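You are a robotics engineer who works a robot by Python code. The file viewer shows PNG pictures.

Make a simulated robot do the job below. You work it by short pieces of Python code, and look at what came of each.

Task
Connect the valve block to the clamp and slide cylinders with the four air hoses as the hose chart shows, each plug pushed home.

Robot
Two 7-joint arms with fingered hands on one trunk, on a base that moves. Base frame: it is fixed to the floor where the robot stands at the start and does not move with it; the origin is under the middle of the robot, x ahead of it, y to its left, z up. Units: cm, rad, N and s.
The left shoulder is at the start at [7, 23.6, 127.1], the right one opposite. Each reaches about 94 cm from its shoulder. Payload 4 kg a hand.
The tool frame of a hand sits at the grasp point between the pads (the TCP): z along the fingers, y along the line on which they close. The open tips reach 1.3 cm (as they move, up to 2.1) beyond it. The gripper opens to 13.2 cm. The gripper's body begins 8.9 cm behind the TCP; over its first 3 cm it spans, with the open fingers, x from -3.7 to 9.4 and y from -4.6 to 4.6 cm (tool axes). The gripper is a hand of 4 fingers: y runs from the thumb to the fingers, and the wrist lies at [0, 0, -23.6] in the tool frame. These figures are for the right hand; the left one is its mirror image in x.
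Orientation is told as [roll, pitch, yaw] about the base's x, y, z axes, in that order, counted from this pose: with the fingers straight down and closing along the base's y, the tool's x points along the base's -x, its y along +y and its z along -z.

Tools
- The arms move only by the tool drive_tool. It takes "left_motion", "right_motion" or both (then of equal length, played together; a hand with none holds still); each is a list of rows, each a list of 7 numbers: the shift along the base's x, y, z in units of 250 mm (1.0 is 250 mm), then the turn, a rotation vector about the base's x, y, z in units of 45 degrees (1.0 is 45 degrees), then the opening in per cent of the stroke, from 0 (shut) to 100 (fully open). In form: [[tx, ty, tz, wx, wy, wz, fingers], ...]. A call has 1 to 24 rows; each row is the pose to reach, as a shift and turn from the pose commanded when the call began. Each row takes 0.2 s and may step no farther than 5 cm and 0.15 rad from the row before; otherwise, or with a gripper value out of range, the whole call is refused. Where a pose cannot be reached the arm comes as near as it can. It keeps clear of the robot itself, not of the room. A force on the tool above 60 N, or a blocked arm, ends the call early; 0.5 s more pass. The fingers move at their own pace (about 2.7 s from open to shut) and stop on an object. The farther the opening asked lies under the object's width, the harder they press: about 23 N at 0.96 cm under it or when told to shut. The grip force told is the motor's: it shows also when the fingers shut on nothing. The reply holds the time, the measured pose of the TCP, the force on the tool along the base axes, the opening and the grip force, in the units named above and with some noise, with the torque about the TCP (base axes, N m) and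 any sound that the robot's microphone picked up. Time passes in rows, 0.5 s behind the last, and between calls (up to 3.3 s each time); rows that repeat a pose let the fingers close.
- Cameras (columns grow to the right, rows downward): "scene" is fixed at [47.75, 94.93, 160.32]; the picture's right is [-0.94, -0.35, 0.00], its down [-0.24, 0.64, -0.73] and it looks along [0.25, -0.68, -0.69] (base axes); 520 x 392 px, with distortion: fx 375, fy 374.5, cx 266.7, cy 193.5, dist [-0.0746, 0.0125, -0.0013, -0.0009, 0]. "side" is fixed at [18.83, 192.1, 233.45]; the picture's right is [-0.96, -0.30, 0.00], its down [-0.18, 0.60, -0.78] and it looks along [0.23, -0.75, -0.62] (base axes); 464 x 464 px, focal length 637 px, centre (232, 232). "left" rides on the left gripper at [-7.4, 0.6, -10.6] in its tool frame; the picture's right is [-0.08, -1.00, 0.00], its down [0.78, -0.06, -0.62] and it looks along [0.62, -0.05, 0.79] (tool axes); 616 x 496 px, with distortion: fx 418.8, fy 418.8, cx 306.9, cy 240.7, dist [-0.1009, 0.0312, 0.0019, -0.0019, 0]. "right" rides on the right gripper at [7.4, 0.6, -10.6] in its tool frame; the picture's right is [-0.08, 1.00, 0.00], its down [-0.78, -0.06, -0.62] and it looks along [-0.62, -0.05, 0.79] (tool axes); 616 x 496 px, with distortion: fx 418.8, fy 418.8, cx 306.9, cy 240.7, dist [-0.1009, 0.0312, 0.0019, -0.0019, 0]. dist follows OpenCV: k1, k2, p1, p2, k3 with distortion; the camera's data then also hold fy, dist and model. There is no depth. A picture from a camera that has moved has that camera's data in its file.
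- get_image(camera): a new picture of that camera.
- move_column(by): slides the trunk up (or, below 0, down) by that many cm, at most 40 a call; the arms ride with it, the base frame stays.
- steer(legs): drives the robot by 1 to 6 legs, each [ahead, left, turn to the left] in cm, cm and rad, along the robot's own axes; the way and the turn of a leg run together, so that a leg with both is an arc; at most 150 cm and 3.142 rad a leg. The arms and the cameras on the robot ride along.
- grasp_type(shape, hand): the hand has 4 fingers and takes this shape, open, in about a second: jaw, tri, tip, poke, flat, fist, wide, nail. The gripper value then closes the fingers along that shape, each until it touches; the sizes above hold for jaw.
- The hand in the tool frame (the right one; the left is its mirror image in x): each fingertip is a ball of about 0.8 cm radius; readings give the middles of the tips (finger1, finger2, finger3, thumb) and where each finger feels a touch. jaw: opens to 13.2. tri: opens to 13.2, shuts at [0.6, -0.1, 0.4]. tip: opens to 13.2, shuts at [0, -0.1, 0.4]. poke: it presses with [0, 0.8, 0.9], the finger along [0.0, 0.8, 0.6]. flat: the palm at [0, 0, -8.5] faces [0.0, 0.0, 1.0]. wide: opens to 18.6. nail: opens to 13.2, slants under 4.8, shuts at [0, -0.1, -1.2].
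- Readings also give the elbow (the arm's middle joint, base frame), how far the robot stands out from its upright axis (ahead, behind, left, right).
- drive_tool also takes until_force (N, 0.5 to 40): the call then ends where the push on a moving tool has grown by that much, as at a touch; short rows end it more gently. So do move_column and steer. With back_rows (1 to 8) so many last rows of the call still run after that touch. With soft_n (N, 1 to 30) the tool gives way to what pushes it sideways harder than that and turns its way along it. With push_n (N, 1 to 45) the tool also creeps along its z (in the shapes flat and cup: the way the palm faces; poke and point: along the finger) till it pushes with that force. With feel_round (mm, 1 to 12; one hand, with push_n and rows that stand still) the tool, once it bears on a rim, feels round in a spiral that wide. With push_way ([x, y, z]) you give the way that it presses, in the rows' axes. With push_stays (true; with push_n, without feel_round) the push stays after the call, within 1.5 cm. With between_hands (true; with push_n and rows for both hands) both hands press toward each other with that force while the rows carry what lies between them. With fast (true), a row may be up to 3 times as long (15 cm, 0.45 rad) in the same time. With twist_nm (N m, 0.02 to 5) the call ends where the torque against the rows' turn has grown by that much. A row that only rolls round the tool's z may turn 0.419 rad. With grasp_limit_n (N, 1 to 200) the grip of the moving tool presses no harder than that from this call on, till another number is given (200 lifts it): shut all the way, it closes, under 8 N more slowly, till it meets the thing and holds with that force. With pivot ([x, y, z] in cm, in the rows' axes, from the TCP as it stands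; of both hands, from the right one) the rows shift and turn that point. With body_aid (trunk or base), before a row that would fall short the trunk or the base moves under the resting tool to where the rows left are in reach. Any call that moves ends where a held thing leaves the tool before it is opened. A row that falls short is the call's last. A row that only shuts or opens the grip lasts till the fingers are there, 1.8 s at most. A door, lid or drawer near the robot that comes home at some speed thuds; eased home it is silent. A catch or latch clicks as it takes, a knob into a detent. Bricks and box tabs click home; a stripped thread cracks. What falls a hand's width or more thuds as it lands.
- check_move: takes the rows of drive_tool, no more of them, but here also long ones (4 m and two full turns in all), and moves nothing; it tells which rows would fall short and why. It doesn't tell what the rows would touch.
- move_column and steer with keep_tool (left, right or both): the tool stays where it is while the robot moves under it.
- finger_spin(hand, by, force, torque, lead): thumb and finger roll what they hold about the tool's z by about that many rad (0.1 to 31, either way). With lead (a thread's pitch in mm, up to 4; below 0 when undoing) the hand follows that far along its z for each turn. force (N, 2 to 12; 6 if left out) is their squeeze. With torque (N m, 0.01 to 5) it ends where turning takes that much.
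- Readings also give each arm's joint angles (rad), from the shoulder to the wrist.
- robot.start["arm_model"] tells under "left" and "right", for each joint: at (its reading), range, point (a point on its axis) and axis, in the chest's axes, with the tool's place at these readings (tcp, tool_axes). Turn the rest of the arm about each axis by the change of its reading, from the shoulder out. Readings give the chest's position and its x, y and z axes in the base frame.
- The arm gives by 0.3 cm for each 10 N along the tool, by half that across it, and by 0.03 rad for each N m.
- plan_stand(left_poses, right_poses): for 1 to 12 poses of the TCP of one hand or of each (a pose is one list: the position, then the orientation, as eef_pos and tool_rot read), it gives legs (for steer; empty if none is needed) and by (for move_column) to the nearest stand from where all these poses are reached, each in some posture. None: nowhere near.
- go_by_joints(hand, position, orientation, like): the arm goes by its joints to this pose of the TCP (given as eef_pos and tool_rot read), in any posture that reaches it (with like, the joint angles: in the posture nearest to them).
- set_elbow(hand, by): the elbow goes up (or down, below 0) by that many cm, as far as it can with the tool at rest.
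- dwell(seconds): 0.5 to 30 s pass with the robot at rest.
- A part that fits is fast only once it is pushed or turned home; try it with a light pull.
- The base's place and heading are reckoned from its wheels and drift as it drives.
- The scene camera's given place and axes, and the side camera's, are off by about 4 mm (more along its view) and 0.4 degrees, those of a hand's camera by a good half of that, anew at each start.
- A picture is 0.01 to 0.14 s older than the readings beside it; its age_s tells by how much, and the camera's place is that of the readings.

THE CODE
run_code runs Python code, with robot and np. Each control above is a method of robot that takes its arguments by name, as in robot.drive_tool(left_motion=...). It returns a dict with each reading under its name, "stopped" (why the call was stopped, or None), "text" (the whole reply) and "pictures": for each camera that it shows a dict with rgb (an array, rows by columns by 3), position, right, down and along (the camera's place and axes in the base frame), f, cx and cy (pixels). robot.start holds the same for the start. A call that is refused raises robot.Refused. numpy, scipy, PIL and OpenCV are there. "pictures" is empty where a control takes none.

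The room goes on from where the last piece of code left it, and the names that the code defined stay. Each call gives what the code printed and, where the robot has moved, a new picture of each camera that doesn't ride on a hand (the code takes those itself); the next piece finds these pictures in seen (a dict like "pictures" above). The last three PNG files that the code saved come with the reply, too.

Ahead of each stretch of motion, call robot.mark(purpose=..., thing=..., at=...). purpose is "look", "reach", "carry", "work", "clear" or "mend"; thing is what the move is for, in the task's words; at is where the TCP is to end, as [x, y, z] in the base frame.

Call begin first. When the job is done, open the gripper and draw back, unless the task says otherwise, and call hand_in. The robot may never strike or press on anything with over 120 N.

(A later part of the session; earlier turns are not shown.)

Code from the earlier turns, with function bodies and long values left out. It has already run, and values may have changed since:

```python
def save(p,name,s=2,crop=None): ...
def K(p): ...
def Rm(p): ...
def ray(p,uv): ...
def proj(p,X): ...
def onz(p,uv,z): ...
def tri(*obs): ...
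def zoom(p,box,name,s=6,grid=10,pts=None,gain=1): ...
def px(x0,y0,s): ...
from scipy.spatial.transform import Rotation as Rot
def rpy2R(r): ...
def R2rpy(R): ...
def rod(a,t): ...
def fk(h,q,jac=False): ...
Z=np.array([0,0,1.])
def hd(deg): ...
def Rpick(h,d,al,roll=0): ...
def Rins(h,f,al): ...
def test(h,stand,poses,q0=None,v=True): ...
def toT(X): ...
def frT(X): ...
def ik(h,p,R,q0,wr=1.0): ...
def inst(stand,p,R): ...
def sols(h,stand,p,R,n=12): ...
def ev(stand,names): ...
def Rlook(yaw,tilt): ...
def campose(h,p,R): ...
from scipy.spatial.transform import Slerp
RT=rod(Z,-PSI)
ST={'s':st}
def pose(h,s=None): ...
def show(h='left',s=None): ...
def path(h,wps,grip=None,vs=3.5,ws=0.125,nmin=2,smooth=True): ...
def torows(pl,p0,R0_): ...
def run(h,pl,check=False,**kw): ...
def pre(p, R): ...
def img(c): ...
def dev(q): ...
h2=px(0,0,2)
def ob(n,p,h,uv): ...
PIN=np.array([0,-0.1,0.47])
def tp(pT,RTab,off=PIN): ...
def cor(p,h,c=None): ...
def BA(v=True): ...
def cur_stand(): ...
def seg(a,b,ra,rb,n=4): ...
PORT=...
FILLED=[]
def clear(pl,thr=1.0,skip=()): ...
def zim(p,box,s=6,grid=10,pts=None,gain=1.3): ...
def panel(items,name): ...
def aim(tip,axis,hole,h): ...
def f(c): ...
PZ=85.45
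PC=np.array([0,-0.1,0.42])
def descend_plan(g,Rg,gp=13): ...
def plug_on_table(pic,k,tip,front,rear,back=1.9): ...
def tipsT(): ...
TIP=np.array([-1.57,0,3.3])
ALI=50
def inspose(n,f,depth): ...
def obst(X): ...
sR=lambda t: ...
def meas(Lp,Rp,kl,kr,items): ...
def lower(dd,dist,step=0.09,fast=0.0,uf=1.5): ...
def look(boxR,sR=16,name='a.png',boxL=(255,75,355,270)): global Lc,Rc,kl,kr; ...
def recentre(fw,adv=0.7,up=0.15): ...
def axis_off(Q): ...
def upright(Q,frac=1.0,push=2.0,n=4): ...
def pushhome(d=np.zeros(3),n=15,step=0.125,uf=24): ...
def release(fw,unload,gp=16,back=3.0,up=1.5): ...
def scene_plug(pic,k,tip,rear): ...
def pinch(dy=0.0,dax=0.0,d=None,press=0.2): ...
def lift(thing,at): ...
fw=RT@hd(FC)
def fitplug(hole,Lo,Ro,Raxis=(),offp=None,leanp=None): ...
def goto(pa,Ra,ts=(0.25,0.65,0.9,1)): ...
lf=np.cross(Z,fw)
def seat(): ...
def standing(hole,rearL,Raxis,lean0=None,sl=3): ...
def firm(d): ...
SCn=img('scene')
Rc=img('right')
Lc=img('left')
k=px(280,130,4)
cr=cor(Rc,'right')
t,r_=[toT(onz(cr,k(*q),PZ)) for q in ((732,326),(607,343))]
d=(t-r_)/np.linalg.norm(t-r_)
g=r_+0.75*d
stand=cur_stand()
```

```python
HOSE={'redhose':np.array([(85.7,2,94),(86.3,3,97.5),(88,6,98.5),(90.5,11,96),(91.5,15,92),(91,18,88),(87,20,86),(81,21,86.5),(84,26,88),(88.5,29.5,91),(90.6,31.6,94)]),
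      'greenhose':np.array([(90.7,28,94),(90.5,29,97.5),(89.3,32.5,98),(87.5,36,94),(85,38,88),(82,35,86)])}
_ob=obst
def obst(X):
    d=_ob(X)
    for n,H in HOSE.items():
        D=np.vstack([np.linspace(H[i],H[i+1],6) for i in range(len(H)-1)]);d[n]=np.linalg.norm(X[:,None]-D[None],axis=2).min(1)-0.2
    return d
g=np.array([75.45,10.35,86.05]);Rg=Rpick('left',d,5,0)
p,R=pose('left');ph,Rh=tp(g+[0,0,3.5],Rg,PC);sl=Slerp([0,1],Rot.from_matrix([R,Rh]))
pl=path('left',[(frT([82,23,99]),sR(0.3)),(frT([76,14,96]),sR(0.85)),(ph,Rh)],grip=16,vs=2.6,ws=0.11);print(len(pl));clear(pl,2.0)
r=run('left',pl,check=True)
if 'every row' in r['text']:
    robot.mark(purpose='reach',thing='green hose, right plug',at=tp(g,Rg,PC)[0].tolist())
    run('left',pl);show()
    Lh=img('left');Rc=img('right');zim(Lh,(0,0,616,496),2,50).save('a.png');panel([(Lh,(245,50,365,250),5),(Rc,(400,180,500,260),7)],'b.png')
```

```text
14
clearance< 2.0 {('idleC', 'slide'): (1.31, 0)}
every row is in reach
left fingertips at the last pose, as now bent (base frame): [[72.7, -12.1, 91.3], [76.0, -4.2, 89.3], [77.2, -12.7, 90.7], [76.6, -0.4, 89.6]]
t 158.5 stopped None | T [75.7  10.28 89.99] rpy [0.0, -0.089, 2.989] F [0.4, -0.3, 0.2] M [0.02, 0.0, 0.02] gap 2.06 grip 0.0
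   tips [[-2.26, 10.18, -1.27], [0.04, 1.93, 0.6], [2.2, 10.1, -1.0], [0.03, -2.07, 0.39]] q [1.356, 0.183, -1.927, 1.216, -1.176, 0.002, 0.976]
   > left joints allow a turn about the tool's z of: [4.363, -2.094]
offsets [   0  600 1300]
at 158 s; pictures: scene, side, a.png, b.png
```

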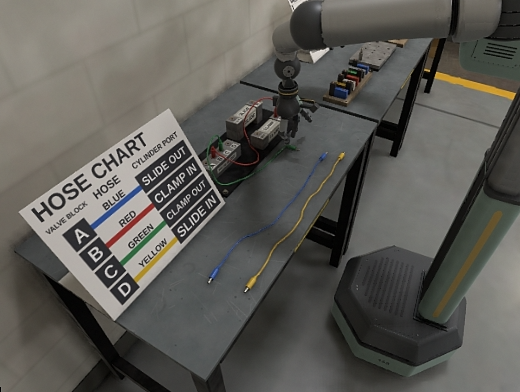

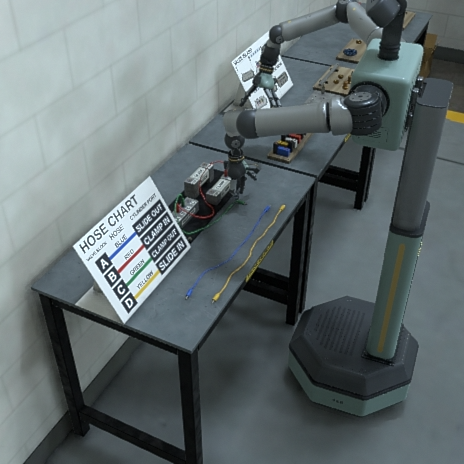

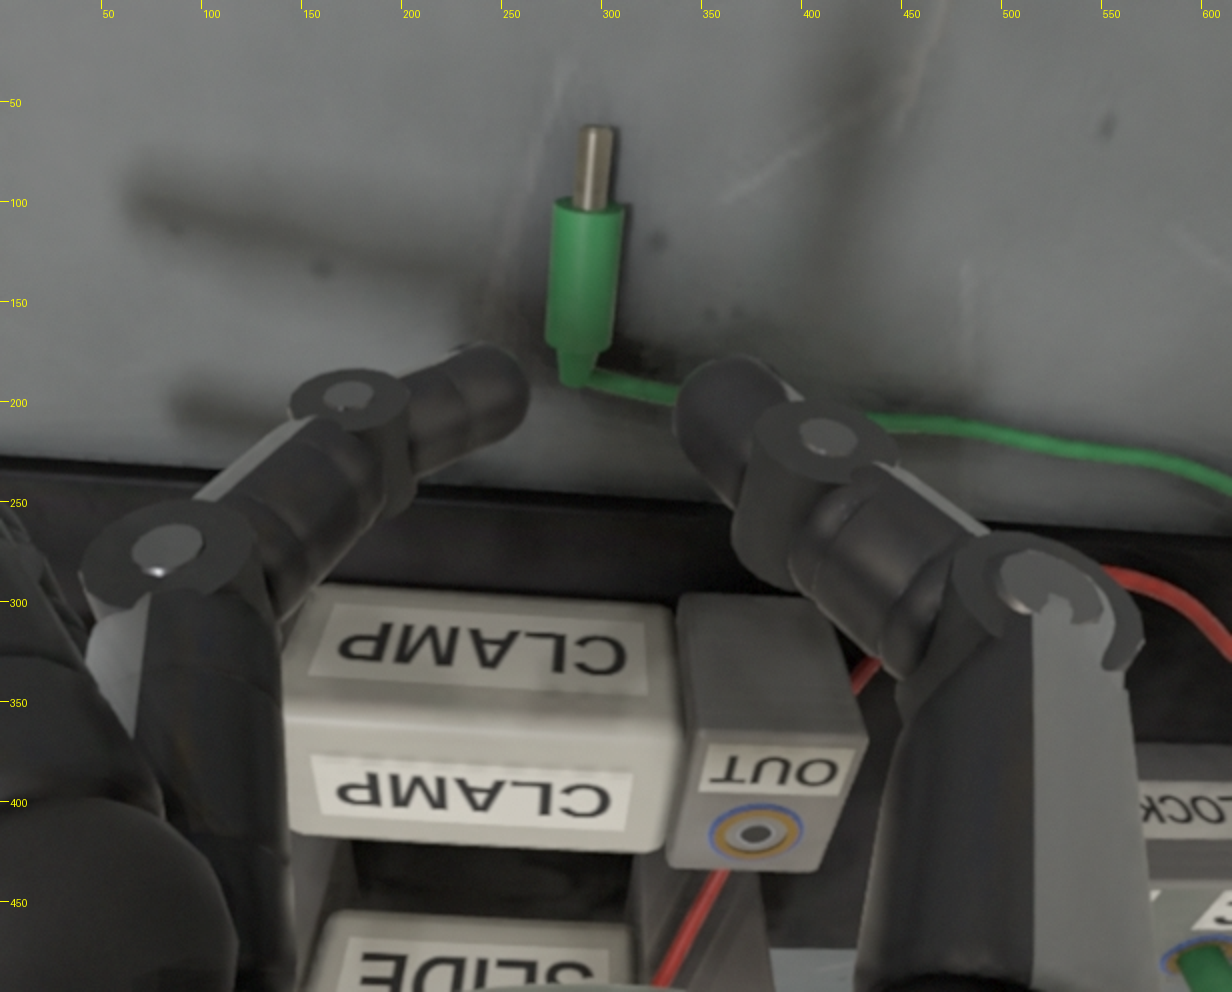

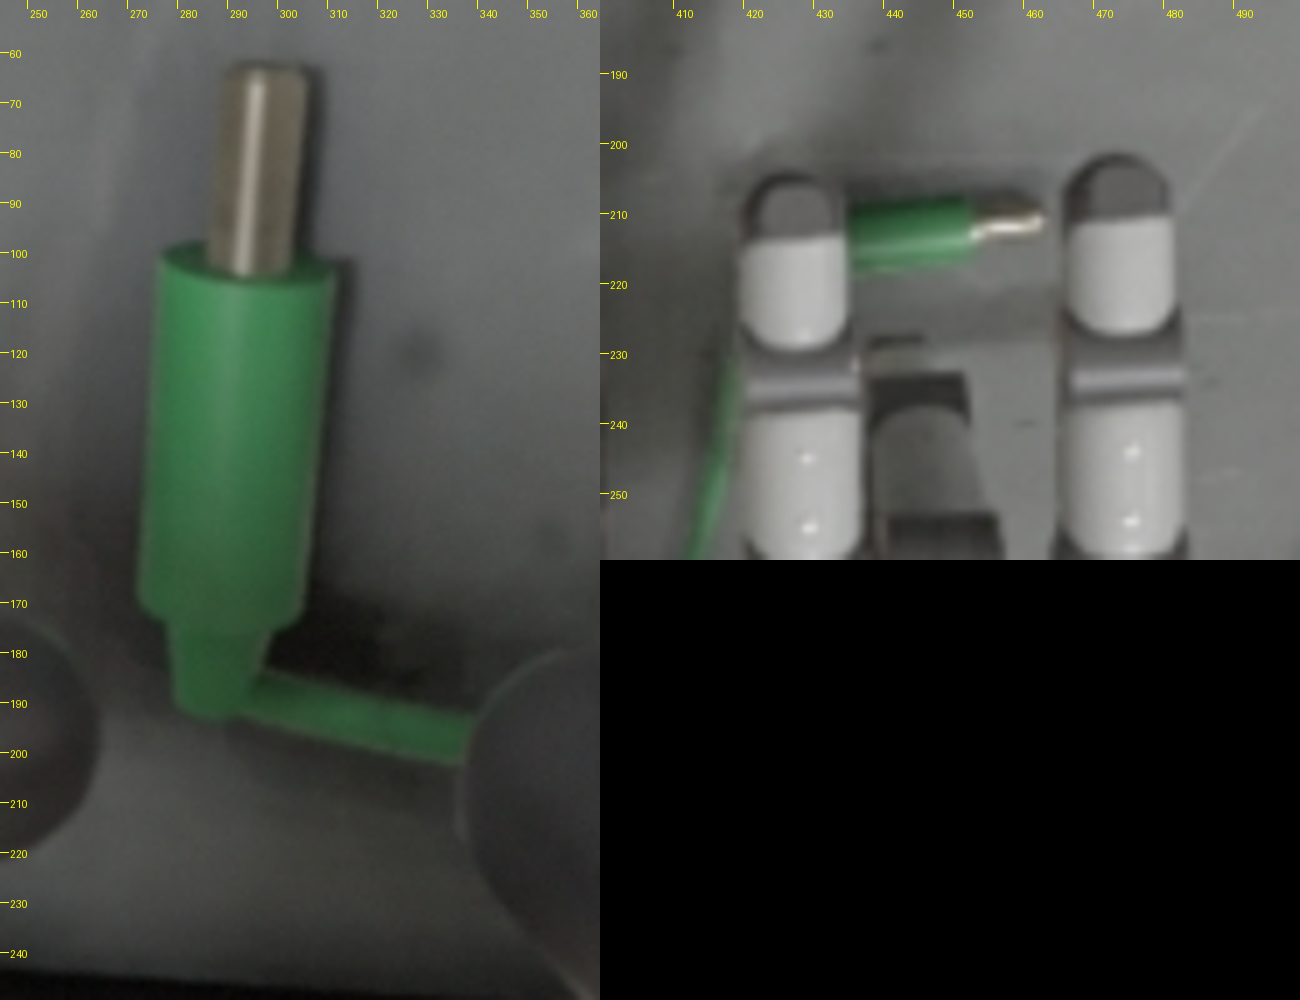

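```python
ob('CO',Lh,'left',h2(756,833))
g,d=plug_on_table(Lh,px(245,50,5),(265,72),(247,262),(220,600),back=1.8)
Rg=Rpick('left',d,5,0)
run('left',descend_plan(g,Rg),until_force=4);show();tipsT()
Lc=img('left');zim(Lc,(160,80,460,300),4,20).save('a.png')
```

```text
tip [72.42  9.7  85.45] front [73.78  9.67 85.45] rear [76.51  9.64 85.45] len 4.09 ang 179.2 g [75.53  9.65 86.1 ]
t 161.9 stopped stopped in row 12 (left hand): the force on the tool changed by as much as was asked; the commanded pose now lies on the row's line, as far along as the tool got | T [75.57  9.58 86.48] rpy [-0.002, -0.088, 2.964] F [1.0, 0.3, -0.3] M [0.03, 0.0, -0.02] gap 1.61 grip 0.1
   tips [[-2.23, 10.39, -1.24], [-0.04, 1.7, 0.65], [2.32, 10.03, -1.05], [-0.02, -1.75, 0.39]] q [1.323, 0.127, -1.99, 1.138, -1.112, 0.023, 0.944]
   > left joints allow a turn about the tool's z of: [4.189, -2.269]
   > stopped in row 12 (left hand): the force on the tool changed by as much as was asked; the commanded pose now lies on the row's line, as far along as the tool got
[[73.34, -0.78, 87.89], [75.46, 7.89, 85.83], [77.86, -0.47, 87.3], [75.54, 11.34, 86.1]]
at 162 s; pictures: scene, side, a.png
```

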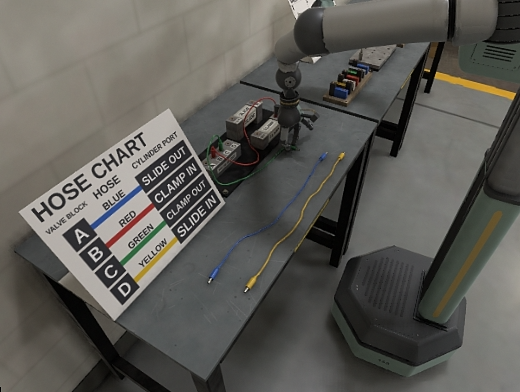

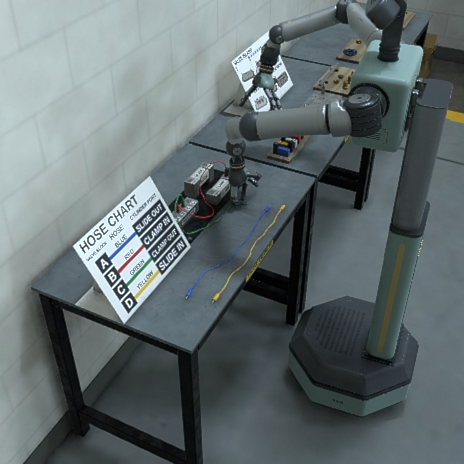

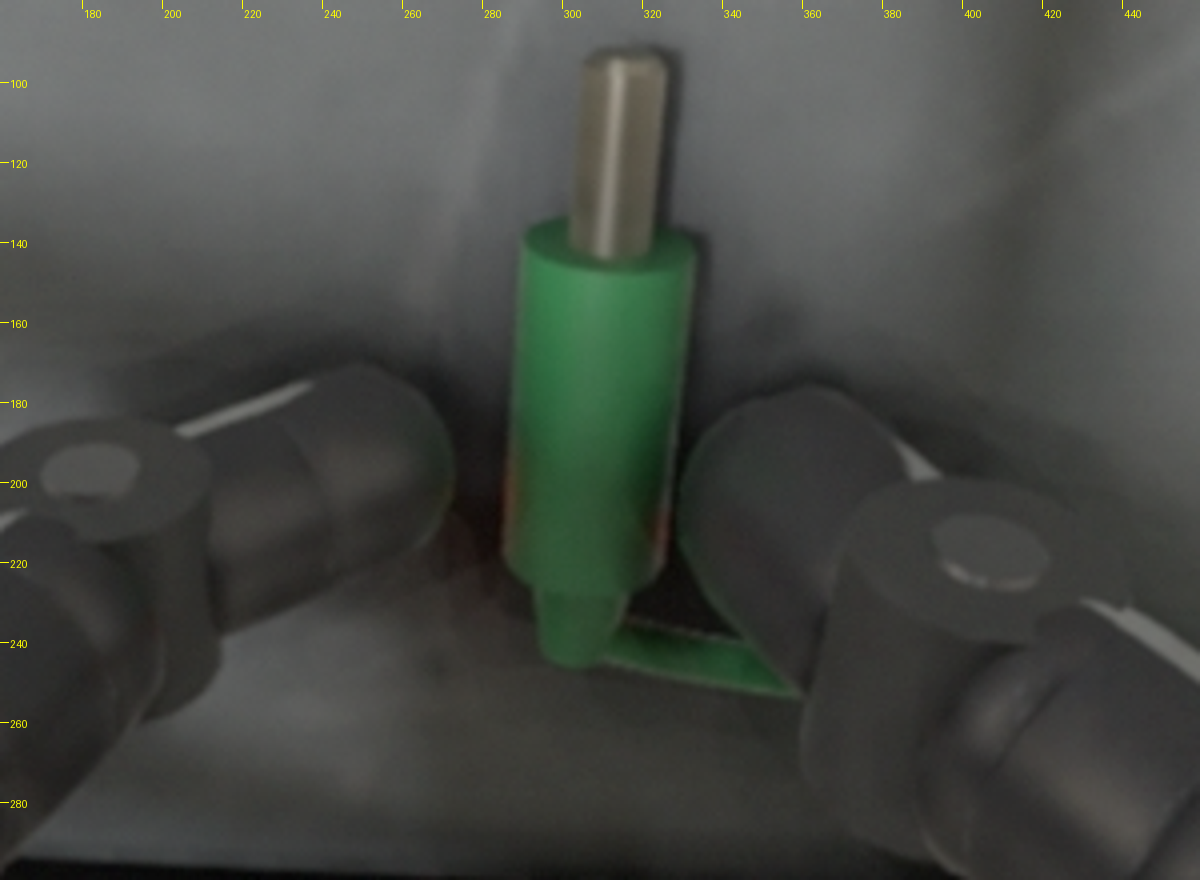

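```python
pinch(-0.1,press=0.12)
p,R=pose('left');g2=np.array([68.6,13.3,86.0]);d2=hd(-90);R2_=Rpick('left',d2,5,0);pe,Re=tp(g2,R2_,PC)
robot.mark(purpose='carry',thing='green hose plug, turned for a tilted grasp',at=pe.tolist())
sl=Slerp([0,1],Rot.from_matrix([R,Re]))
pl=[(p+[0,0,0.4],R,0)]+path('left',[(p+[0,0,0.9]+0.1*(pe-p),sR(0.05)),(pe+[0,0,0.9],sR(0.97)),(pe+[0,0,0.15],Re)],grip=0,vs=1.5,ws=0.125)
clear(pl,1.5,skip=[('finger','table'),('thumb','table')]);r=run('left',pl,check=True)
if 'every row' in r['text']:
    run('left',pl);show();tipsT()
    Lc=img('left');zim(Lc,(0,0,616,496),2,50).save('a.png')
```

```text
t 163.4 stopped None | T [75.62  9.64 86.43] rpy [-0.002, -0.088, 2.966] F [-0.5, 0.4, 1.9] M [0.02, -0.03, 0.02] gap 0.82 grip 5.4
   tips [[-2.29, 9.7, -0.73], [-0.01, 1.06, 0.52], [2.32, 9.6, -0.7], [-0.07, -1.45, 0.28]] q [1.321, 0.126, -1.991, 1.133, -1.112, 0.024, 0.942]
   > left_mean force: [-0.18, -0.08, 1.72]
   > left_touch: [-, [0.01, 0.5, 0.62], -, [0.15, -0.88, 0.84]]
   > right_mean force: [-0.35, 0.19, 0.0]
   > left joints allow a turn about the tool's z of: [4.189, -2.443]
[[73.3, -0.04, 87.34], [75.55, 8.58, 85.91], [77.89, 0.02, 86.9], [75.54, 11.09, 86.16]]
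clearance< 1.5 {('idleN', 'table'): (0.97, 14), ('idleN', 'plate'): (1.16, 7), ('idleN', 'clamp'): (0.7, 8), ('idleC', 'table'): (1.37, 14)}
every row is in reach
left fingertips at the last pose, as now bent (base frame): [[79.1, -2.0, 87.4], [71.0, 1.6, 86.0], [79.8, 2.5, 87.0], [68.5, 2.0, 86.2]]
t 166.8 stopped None | T [68.57 13.24 86.45] rpy [-0.005, -0.079, -1.736] F [-0.5, 0.7, 1.0] M [0.01, 0.01, 0.05] gap 0.68 grip 4.9
   tips [[-2.32, 8.62, -0.02], [-0.01, 1.06, 0.52], [2.31, 8.37, 0.16], [-0.07, -1.45, 0.28]] q [1.1, 0.487, -1.66, 1.571, -1.178, -0.363, 2.482]
   > left_touch: [-, [-0.01, 0.48, 0.69], -, [-0.03, -0.71, 0.69]]
   > left joints allow a turn about the tool's z of: [5.934, -0.698]
[[77.19, 10.93, 86.61], [69.62, 13.19, 85.93], [76.93, 15.53, 86.07], [67.11, 13.15, 86.18]]
at 167 s; pictures: scene, side, a.png
```

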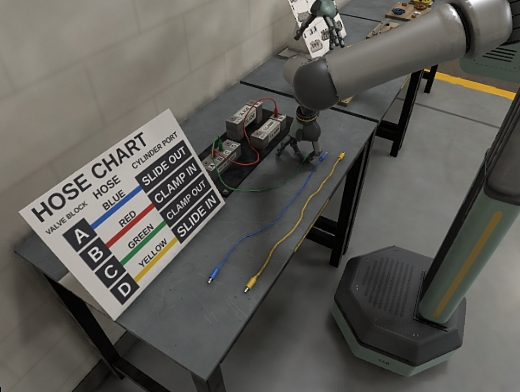

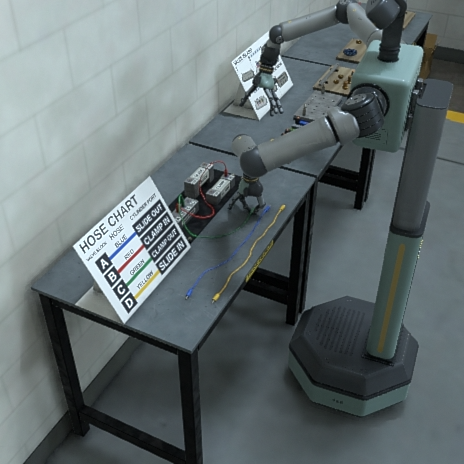

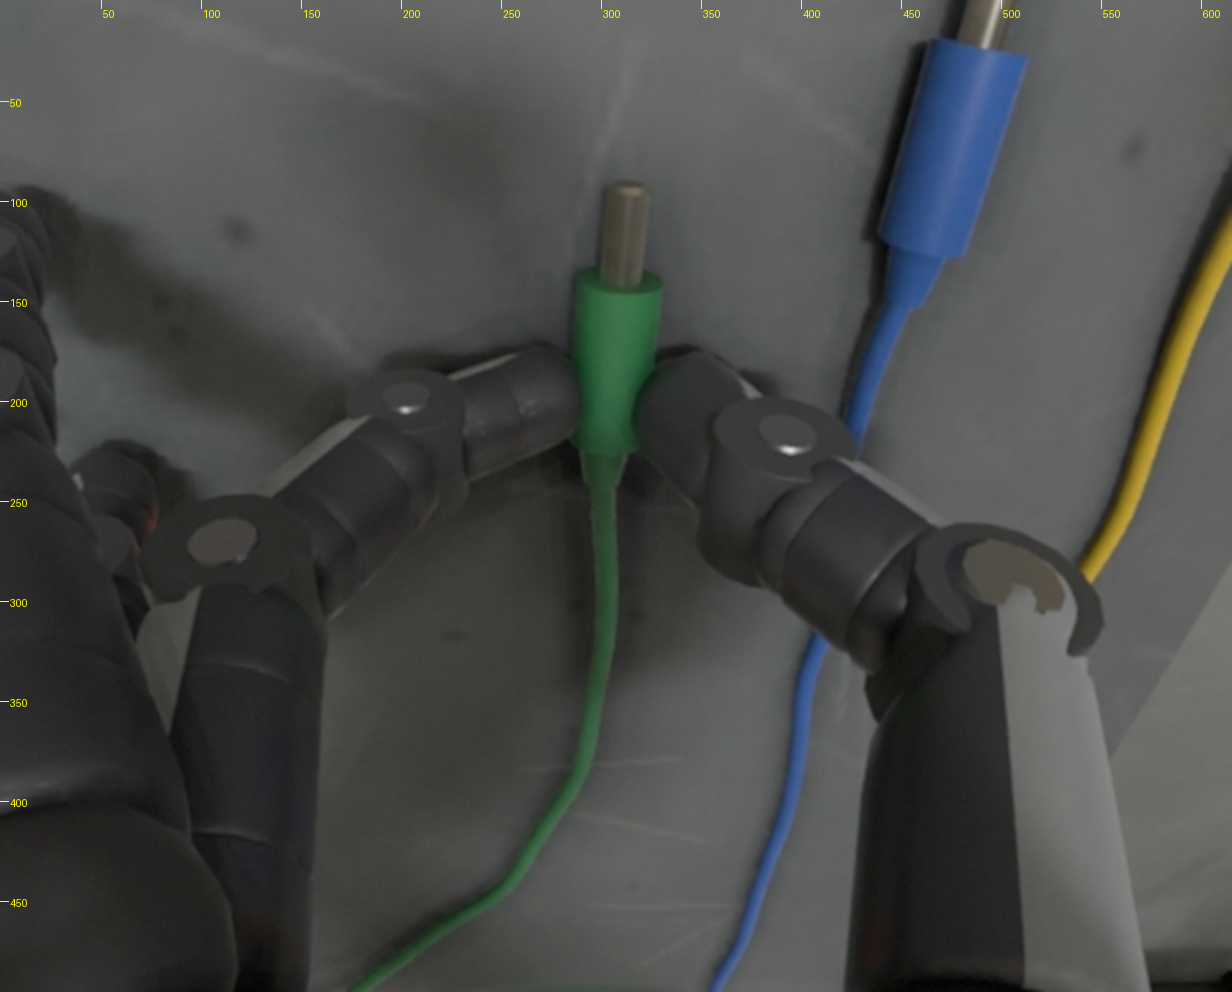

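```python
p,R=pose('left');g=toT(p+R@PC);g[2]=86.1;Rg=Rpick('left',d2,52,3.0)
robot.mark(purpose='reach',thing='green hose, right plug',at=tp(g,Rg,PC)[0].tolist())
pl=[(p,R,13)]+[tp(g+[0,0,min(0.45,0.3+0.1*i)],Rpick('left',d2,5+47*t,3.0*t),PC)+(13,) for i,t in enumerate((0.06,0.2,0.35,0.5,0.65,0.8,0.93,1))]
clear(pl,1.5,skip=[('finger','table'),('thumb','table')]);r=run('left',pl,check=True)
if 'every row' in r['text']:
    run('left',pl);show();tipsT()
    Lc=img('left');zim(Lc,(160,80,460,300),4,20).save('a.png')
```

```text
clearance< 1.5 {('idleC', 'table'): (1.19, 0), ('idleN', 'table'): (-0.04, 8), ('idleN', 'plate'): (0.87, 8)}
every row is in reach
left fingertips at the last pose, as now bent (base frame): [[78.1, -0.7, 89.2], [71.0, 1.5, 86.6], [78.4, 2.0, 85.4], [68.5, 2.1, 86.6]]
t 170.3 stopped None | T [68.74 13.6  86.97] rpy [0.091, -0.905, -1.809] F [0.0, -0.1, 0.5] M [0.01, 0.0, -0.01] gap 1.59 grip 0.0
   tips [[-2.28, 10.08, -1.12], [0.02, 1.71, 0.54], [2.33, 10.17, -1.11], [0.04, -1.76, 0.39]] q [0.819, 0.801, -1.503, 1.415, -0.621, 0.426, 1.916]
   > left joints allow a turn about the tool's z of: [5.411, -1.396]
[[78.66, 13.07, 90.02], [70.46, 13.19, 86.72], [78.96, 15.9, 86.39], [67.0, 13.32, 86.6]]
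at 170 s; pictures: scene, side, a.png
```

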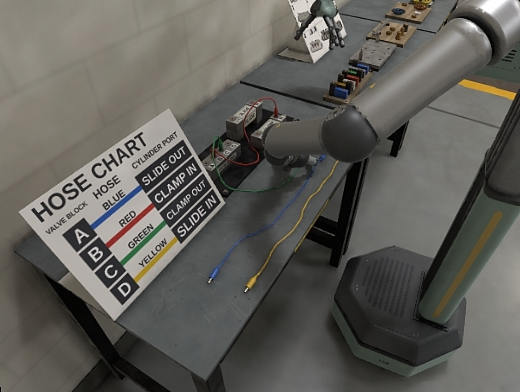

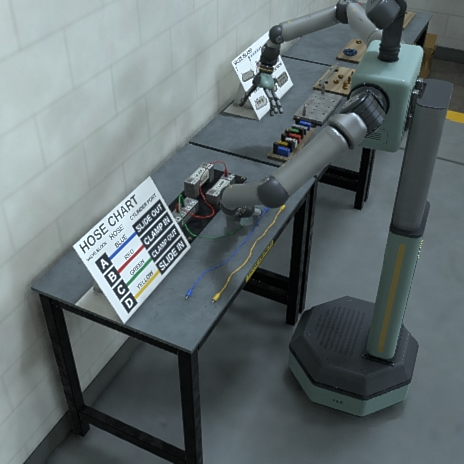

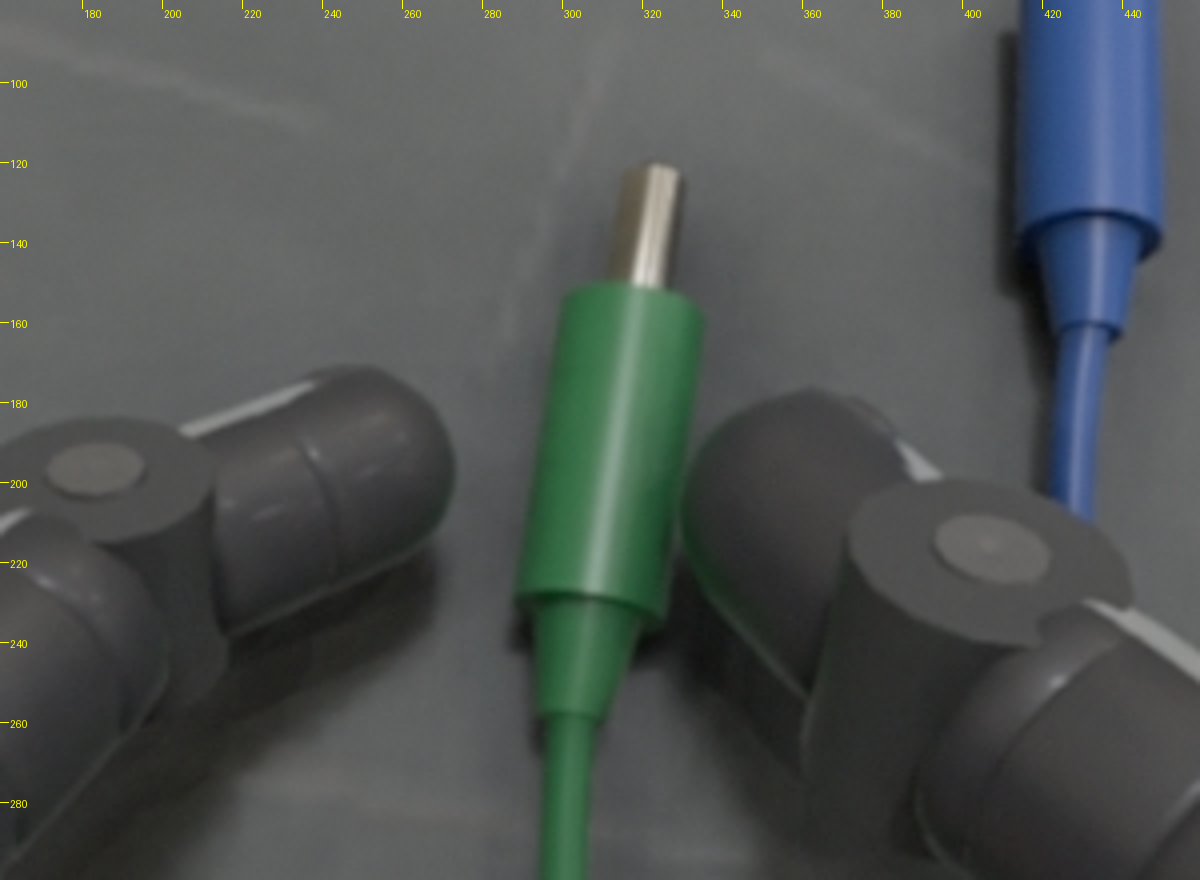

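```python
g,d=plug_on_table(Lc,px(160,80,4),(654,174),(635,310),(590,612),back=2.0)
Rg=Rpick('left',d,52,3.0);pg,Rgb=tp(g,Rg,PC)
run('left',[(pg+[0,0,0.45],Rgb,13)]+[(pg+[0,0,0.35-0.08*i],Rgb,13) for i in range(0,12)],until_force=4);show();tipsT()
pinch(-0.03);lift('green hose plug to CLAMP OUT',PORT['CO']+[0,0,3.5])
Lc=img('left');zim(Lc,(160,80,460,300),4,20).save('a.png')
for f_ in (-45,-30,-15,0):
    print(f_,end=' ');clear([inspose('CO',f_,-2),inspose('CO',f_,0.4),inspose('CO',f_,1.4)],1.4)
```

```text
tip [67.98  9.98 85.45] front [68.1  11.32 85.45] rear [68.37 14.05 85.45] len 4.09 ang -95.5 g [68.3  13.27 86.1 ]
t 172.4 stopped stopped in row 8 (left hand): the force on the tool changed by as much as was asked; the commanded pose now lies on the row's line, as far along as the tool got | T [68.36 13.69 86.4 ] rpy [0.081, -0.91, -1.895] F [-0.4, -0.2, -0.7] M [-0.01, 0.0, -0.02] gap 1.58 grip 0.1
   tips [[-2.28, 10.08, -1.12], [0.02, 1.71, 0.54], [2.36, 10.32, -1.21], [-0.04, -1.83, 0.27]] q [0.867, 0.749, -1.55, 1.33, -0.693, 0.503, 1.836]
   > left_touch: [-, -, -, [0.6, -2.04, 1.52]]
   > left joints allow a turn about the tool's z of: [5.411, -1.571]
   > stopped in row 8 (left hand): the force on the tool changed by as much as was asked; the commanded pose now lies on the row's line, as far along as the tool got
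[[78.21, 12.24, 89.39], [70.04, 13.11, 86.14], [78.9, 15.1, 85.79], [66.52, 13.62, 86.18]]
t 174.5 stopped None | T [68.38 13.7  86.4 ] rpy [0.098, -0.909, -1.907] F [0.8, 0.4, 5.4] M [-0.02, -0.25, 0.03] gap 0.64 grip 5.1
   tips [[-2.34, 9.07, -0.3], [0.02, 0.93, 0.51], [2.29, 9.61, -0.73], [-0.08, -1.5, 0.42]] q [0.862, 0.75, -1.546, 1.333, -0.684, 0.499, 1.831]
   > left_mean force: [-0.44, 0.47, 3.99]
   > left_touch: [-, [0.21, 0.33, 0.63], [2.84, 9.64, -0.26], [0.31, -0.96, 0.73]]
   > right_mean force: [-0.08, -0.26, 0.01]
   > left joints allow a turn about the tool's z of: [5.411, -1.571]
[[77.16, 11.68, 88.97], [69.28, 13.23, 86.13], [78.19, 14.78, 85.62], [66.86, 13.46, 86.12]]
t 176.1 stopped None | T [67.99 13.77 88.81] rpy [0.084, -0.91, -1.897] F [-0.1, 0.4, -0.2] M [0.01, 0.01, 0.01] gap 0.62 grip 3.5
   tips [[-2.34, 9.43, -0.43], [-0.04, 0.94, 0.44], [2.33, 9.12, -0.36], [0.01, -1.41, 0.43]] q [0.881, 0.798, -1.52, 1.417, -0.717, 0.475, 1.868]
   > left_touch: [-, [0.14, 0.52, 0.73], -, [0.23, -0.68, 0.64]]
   > left joints allow a turn about the tool's z of: [5.411, -1.396]
-45 clearance< 1.4 {}
-30 clearance< 1.4 {}
-15 clearance< 1.4 {('idleC', 'clamp'): (1.05, 2)}
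0 clearance< 1.4 {('idleN', 'redhose'): (0.16, 0), ('idleC', 'clamp'): (0.6, 2), ('idleN', 'plugCI'): (1.38, 2)}
at 176 s; pictures: scene, side, a.png
```

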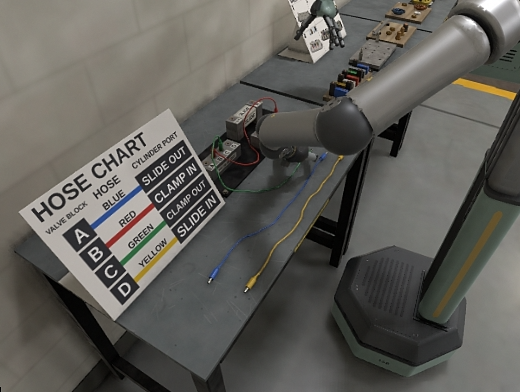

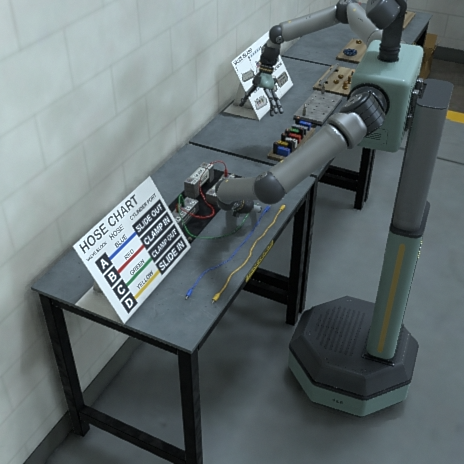

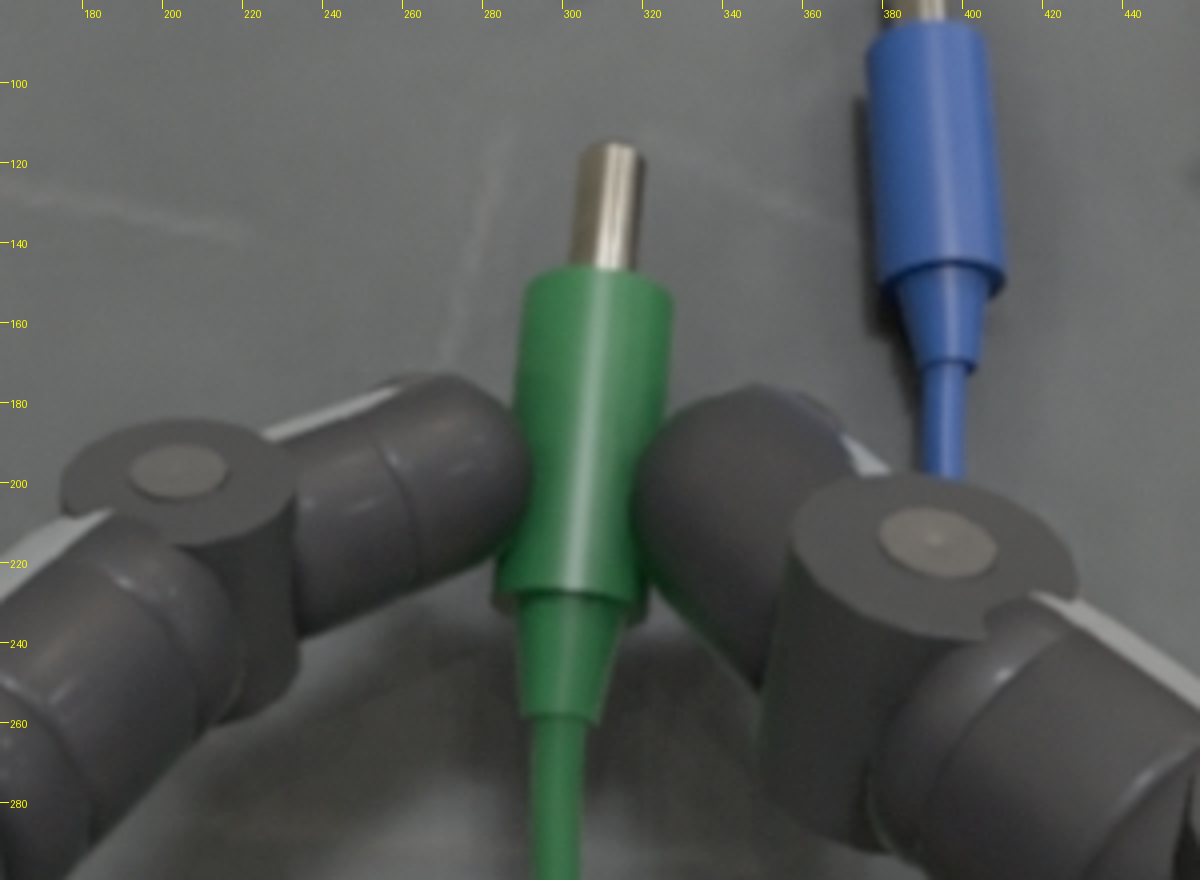

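```python
FC=-20;p,R=pose('left');ph,Rh=inspose('CO',FC,-1.3);fw=RT@hd(FC);lf=np.cross(Z,fw)
sl=Slerp([0,1],Rot.from_matrix([R,Rh]))
pl=path('left',[(frT([68.5,14,93]),sR(0.2)),(frT([75,15.5,96.5]),sR(0.8)),(frT([81,15.7,95.8]),Rh),(ph,Rh)],vs=2.0,ws=0.12);print(len(pl));clear(pl,2.0)
r=run('left',pl,check=True)
if 'every row' in r['text']:
    run('left',pl);show()
    look((345,255,390,330),14,boxL=(255,60,355,270));zim(Lc,(0,0,616,496),2,50).save('b.png')
```

```text
22
clearance< 2.0 {}
every row is in reach
left fingertips at the last pose, as now bent (base frame): [[79.9, -6.8, 94.0], [86.1, -0.7, 94.7], [83.2, -8.3, 96.8], [87.2, 1.4, 94.8]]
t 180.8 stopped None | T [84.94 14.56 95.05] rpy [-0.002, 0.7, 2.625] F [-0.2, 0.7, 0.0] M [-0.01, -0.01, 0.02] gap 0.62 grip 3.0
   tips [[-2.34, 9.43, -0.43], [-0.04, 0.94, 0.44], [2.33, 9.12, -0.36], [0.01, -1.41, 0.43]] q [1.265, 0.672, -1.895, 1.707, -0.365, -0.586, 0.229]
   > left_touch: [-, [0.18, 0.45, 0.69], -, [0.21, -0.75, 0.55]]
   > left joints allow a turn about the tool's z of: [3.665, -4.538]
offsets [   0  600 1230]
at 181 s; pictures: scene, side, a.png, b.png
```

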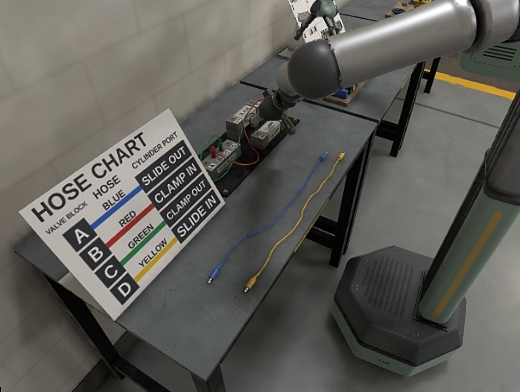

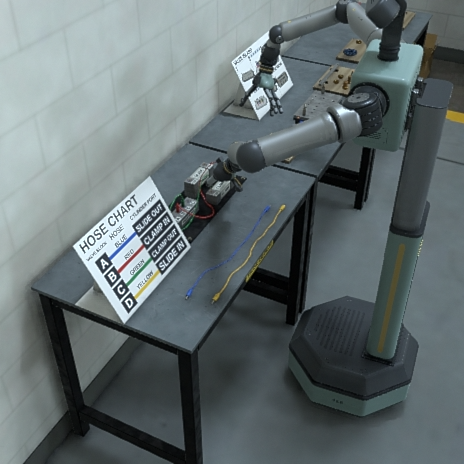

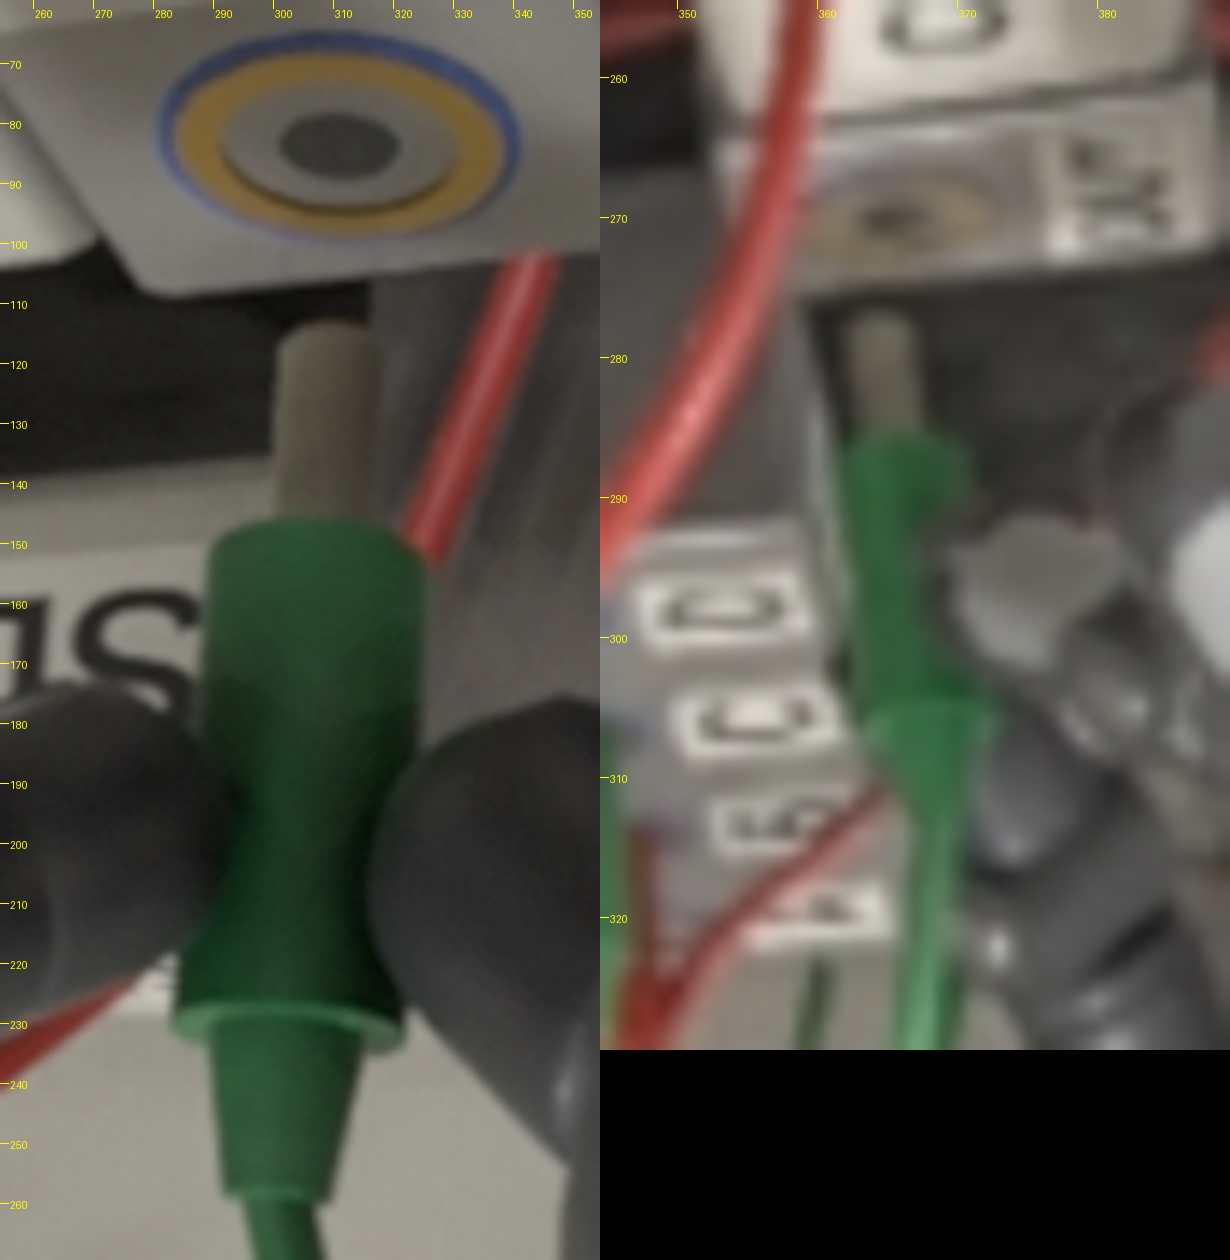

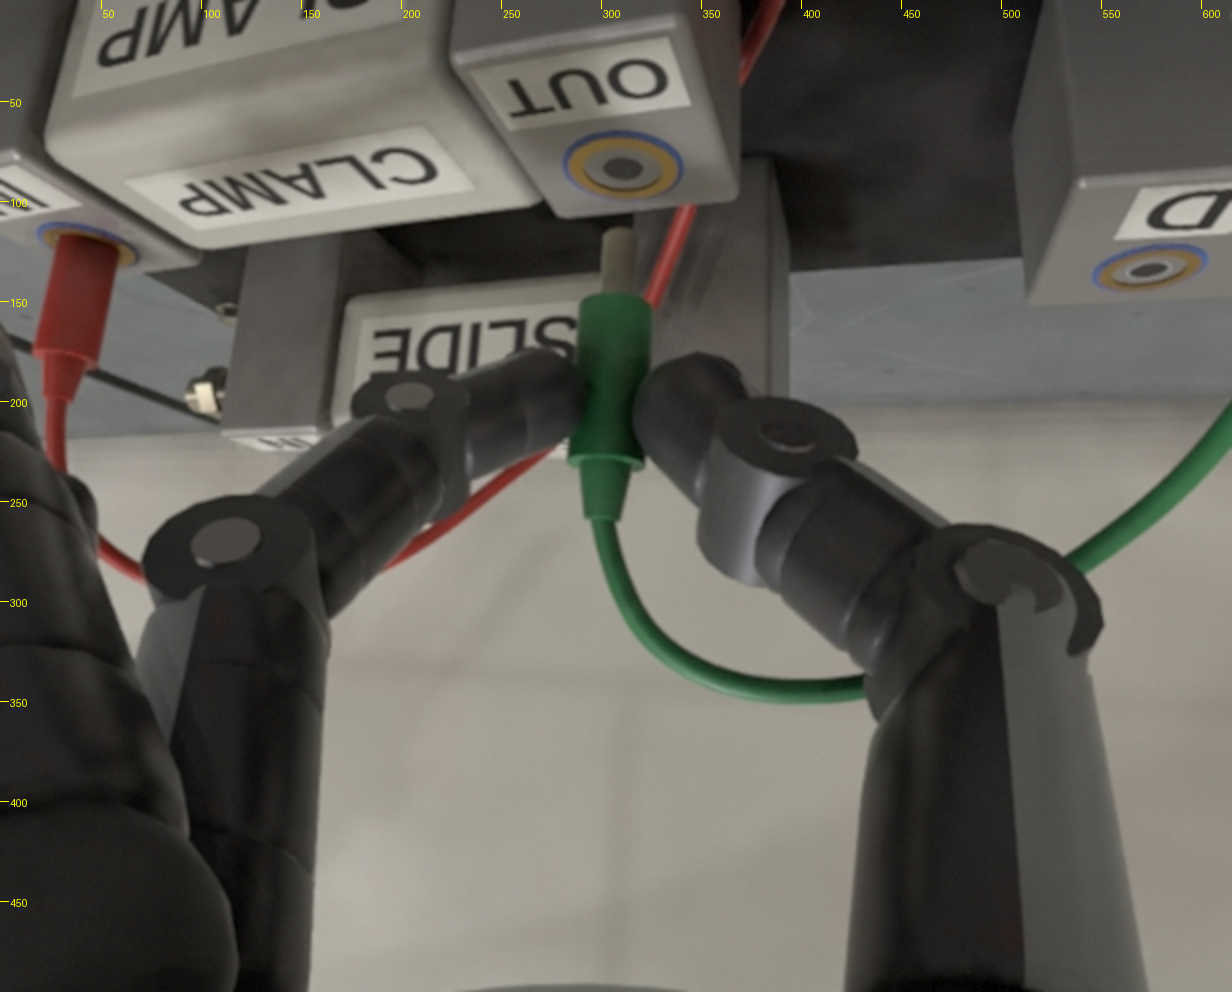

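```python
show()
```

```text
t 180.8 stopped None | T [84.94 14.56 95.05] rpy [-0.002, 0.7, 2.625] F [-0.2, 0.7, 0.0] M [-0.01, -0.01, 0.02] gap 0.62 grip 3.0
   tips [[-2.34, 9.43, -0.43], [-0.04, 0.94, 0.44], [2.33, 9.12, -0.36], [0.01, -1.41, 0.43]] q [1.265, 0.672, -1.895, 1.707, -0.365, -0.586, 0.229]
   > left_touch: [-, [0.18, 0.45, 0.69], -, [0.21, -0.75, 0.55]]
   > left joints allow a turn about the tool's z of: [3.665, -4.538]
at 181 s; pictures: none, as the robot has not moved
```

```python
print(TIP,PC,PIN,ALI)
Q=fitplug([(339,146),(888,217)],{'tip':(328,333),'front':(318,560),'rear':(288,1030),'cone':(277,1197)},{'tip':(880,322),'front':(905,455),'rear':(928,725)},[],0.55)
print({k:toT(v) for k,v in Q.items()})
```

```text
[-1.57  0.    3.3 ] [ 0.   -0.1   0.42] [ 0.   -0.1   0.47] 50
hole [85.67 14.49 90.25] [array([-0.3, -0.6]), array([-0.1,  0.1])] hole-tip [-0.15  0.05 -1.14] fwd -0.16 lean(top) [-0.53 -0.36] fwd lean -0.4 offset 0.54 res [ 0.4  1.  -0.5 -2.5 -0.2  1.2  0.2  0.3  1.   0.2 -2.  -0.4  0.6  0.2 -0.1]
{'hole': array([85.67, 14.49, 90.25]), 'tip': array([85.82, 14.44, 91.39]), 'rear': array([85.78, 14.41, 95.47])}
at 181 s; pictures: none, as the robot has not moved
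```

```python
pa,Ra=aim(Q['tip'],Q['tip']-Q['rear'],Q['hole']-0.1*fw,0.4)
robot.mark(purpose='work',thing='green hose plug into CLAMP OUT',at=(pa-[0,0,2.0]).tolist())
goto(pa,Ra)
lower(np.zeros(3),1.4,uf=2.0)
look((345,245,390,320),14,boxL=(255,60,355,270))
```

```text
t 181.9 stopped None | T [84.88 14.73 94.27] rpy [0.008, 0.696, 2.632] F [-0.2, 0.0, -0.5] M [0.03, -0.02, 0.0] gap 0.62 grip 3.0
   tips [[-2.34, 9.43, -0.43], [-0.04, 0.94, 0.44], [2.33, 9.12, -0.36], [0.01, -1.41, 0.43]] q [1.255, 0.67, -1.897, 1.691, -0.354, -0.572, 0.222]
   > left_touch: [-, [0.21, 0.33, 0.71], -, [0.19, -0.6, 0.63]]
   > left joints allow a turn about the tool's z of: [3.665, -4.538]
t 184.9 stopped stopped in row 12 (left hand): the force on the tool changed by as much as was asked; the commanded pose now lies on the row's line, as far along as the tool got | T [84.85 14.69 93.59] rpy [0.008, 0.696, 2.632] F [-0.5, 0.3, 0.3] M [-0.01, -0.02, 0.01] gap 0.63 grip 3.0
   tips [[-2.34, 9.43, -0.43], [-0.04, 0.94, 0.44], [2.33, 9.12, -0.36], [0.01, -1.41, 0.43]] q [1.264, 0.656, -1.929, 1.679, -0.332, -0.567, 0.229]
   > left_touch: [-, [0.23, 0.44, 0.77], -, [0.24, -0.68, 0.64]]
   > left joints allow a turn about the tool's z of: [3.665, -4.538]
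   > stopped in row 12 (left hand): the force on the tool changed by as much as was asked; the commanded pose now lies on the row's line, as far along as the tool got
went [-0.03 -0.05 -0.68]
offsets [   0  600 1230]
at 185 s; pictures: scene, side, a.png
```

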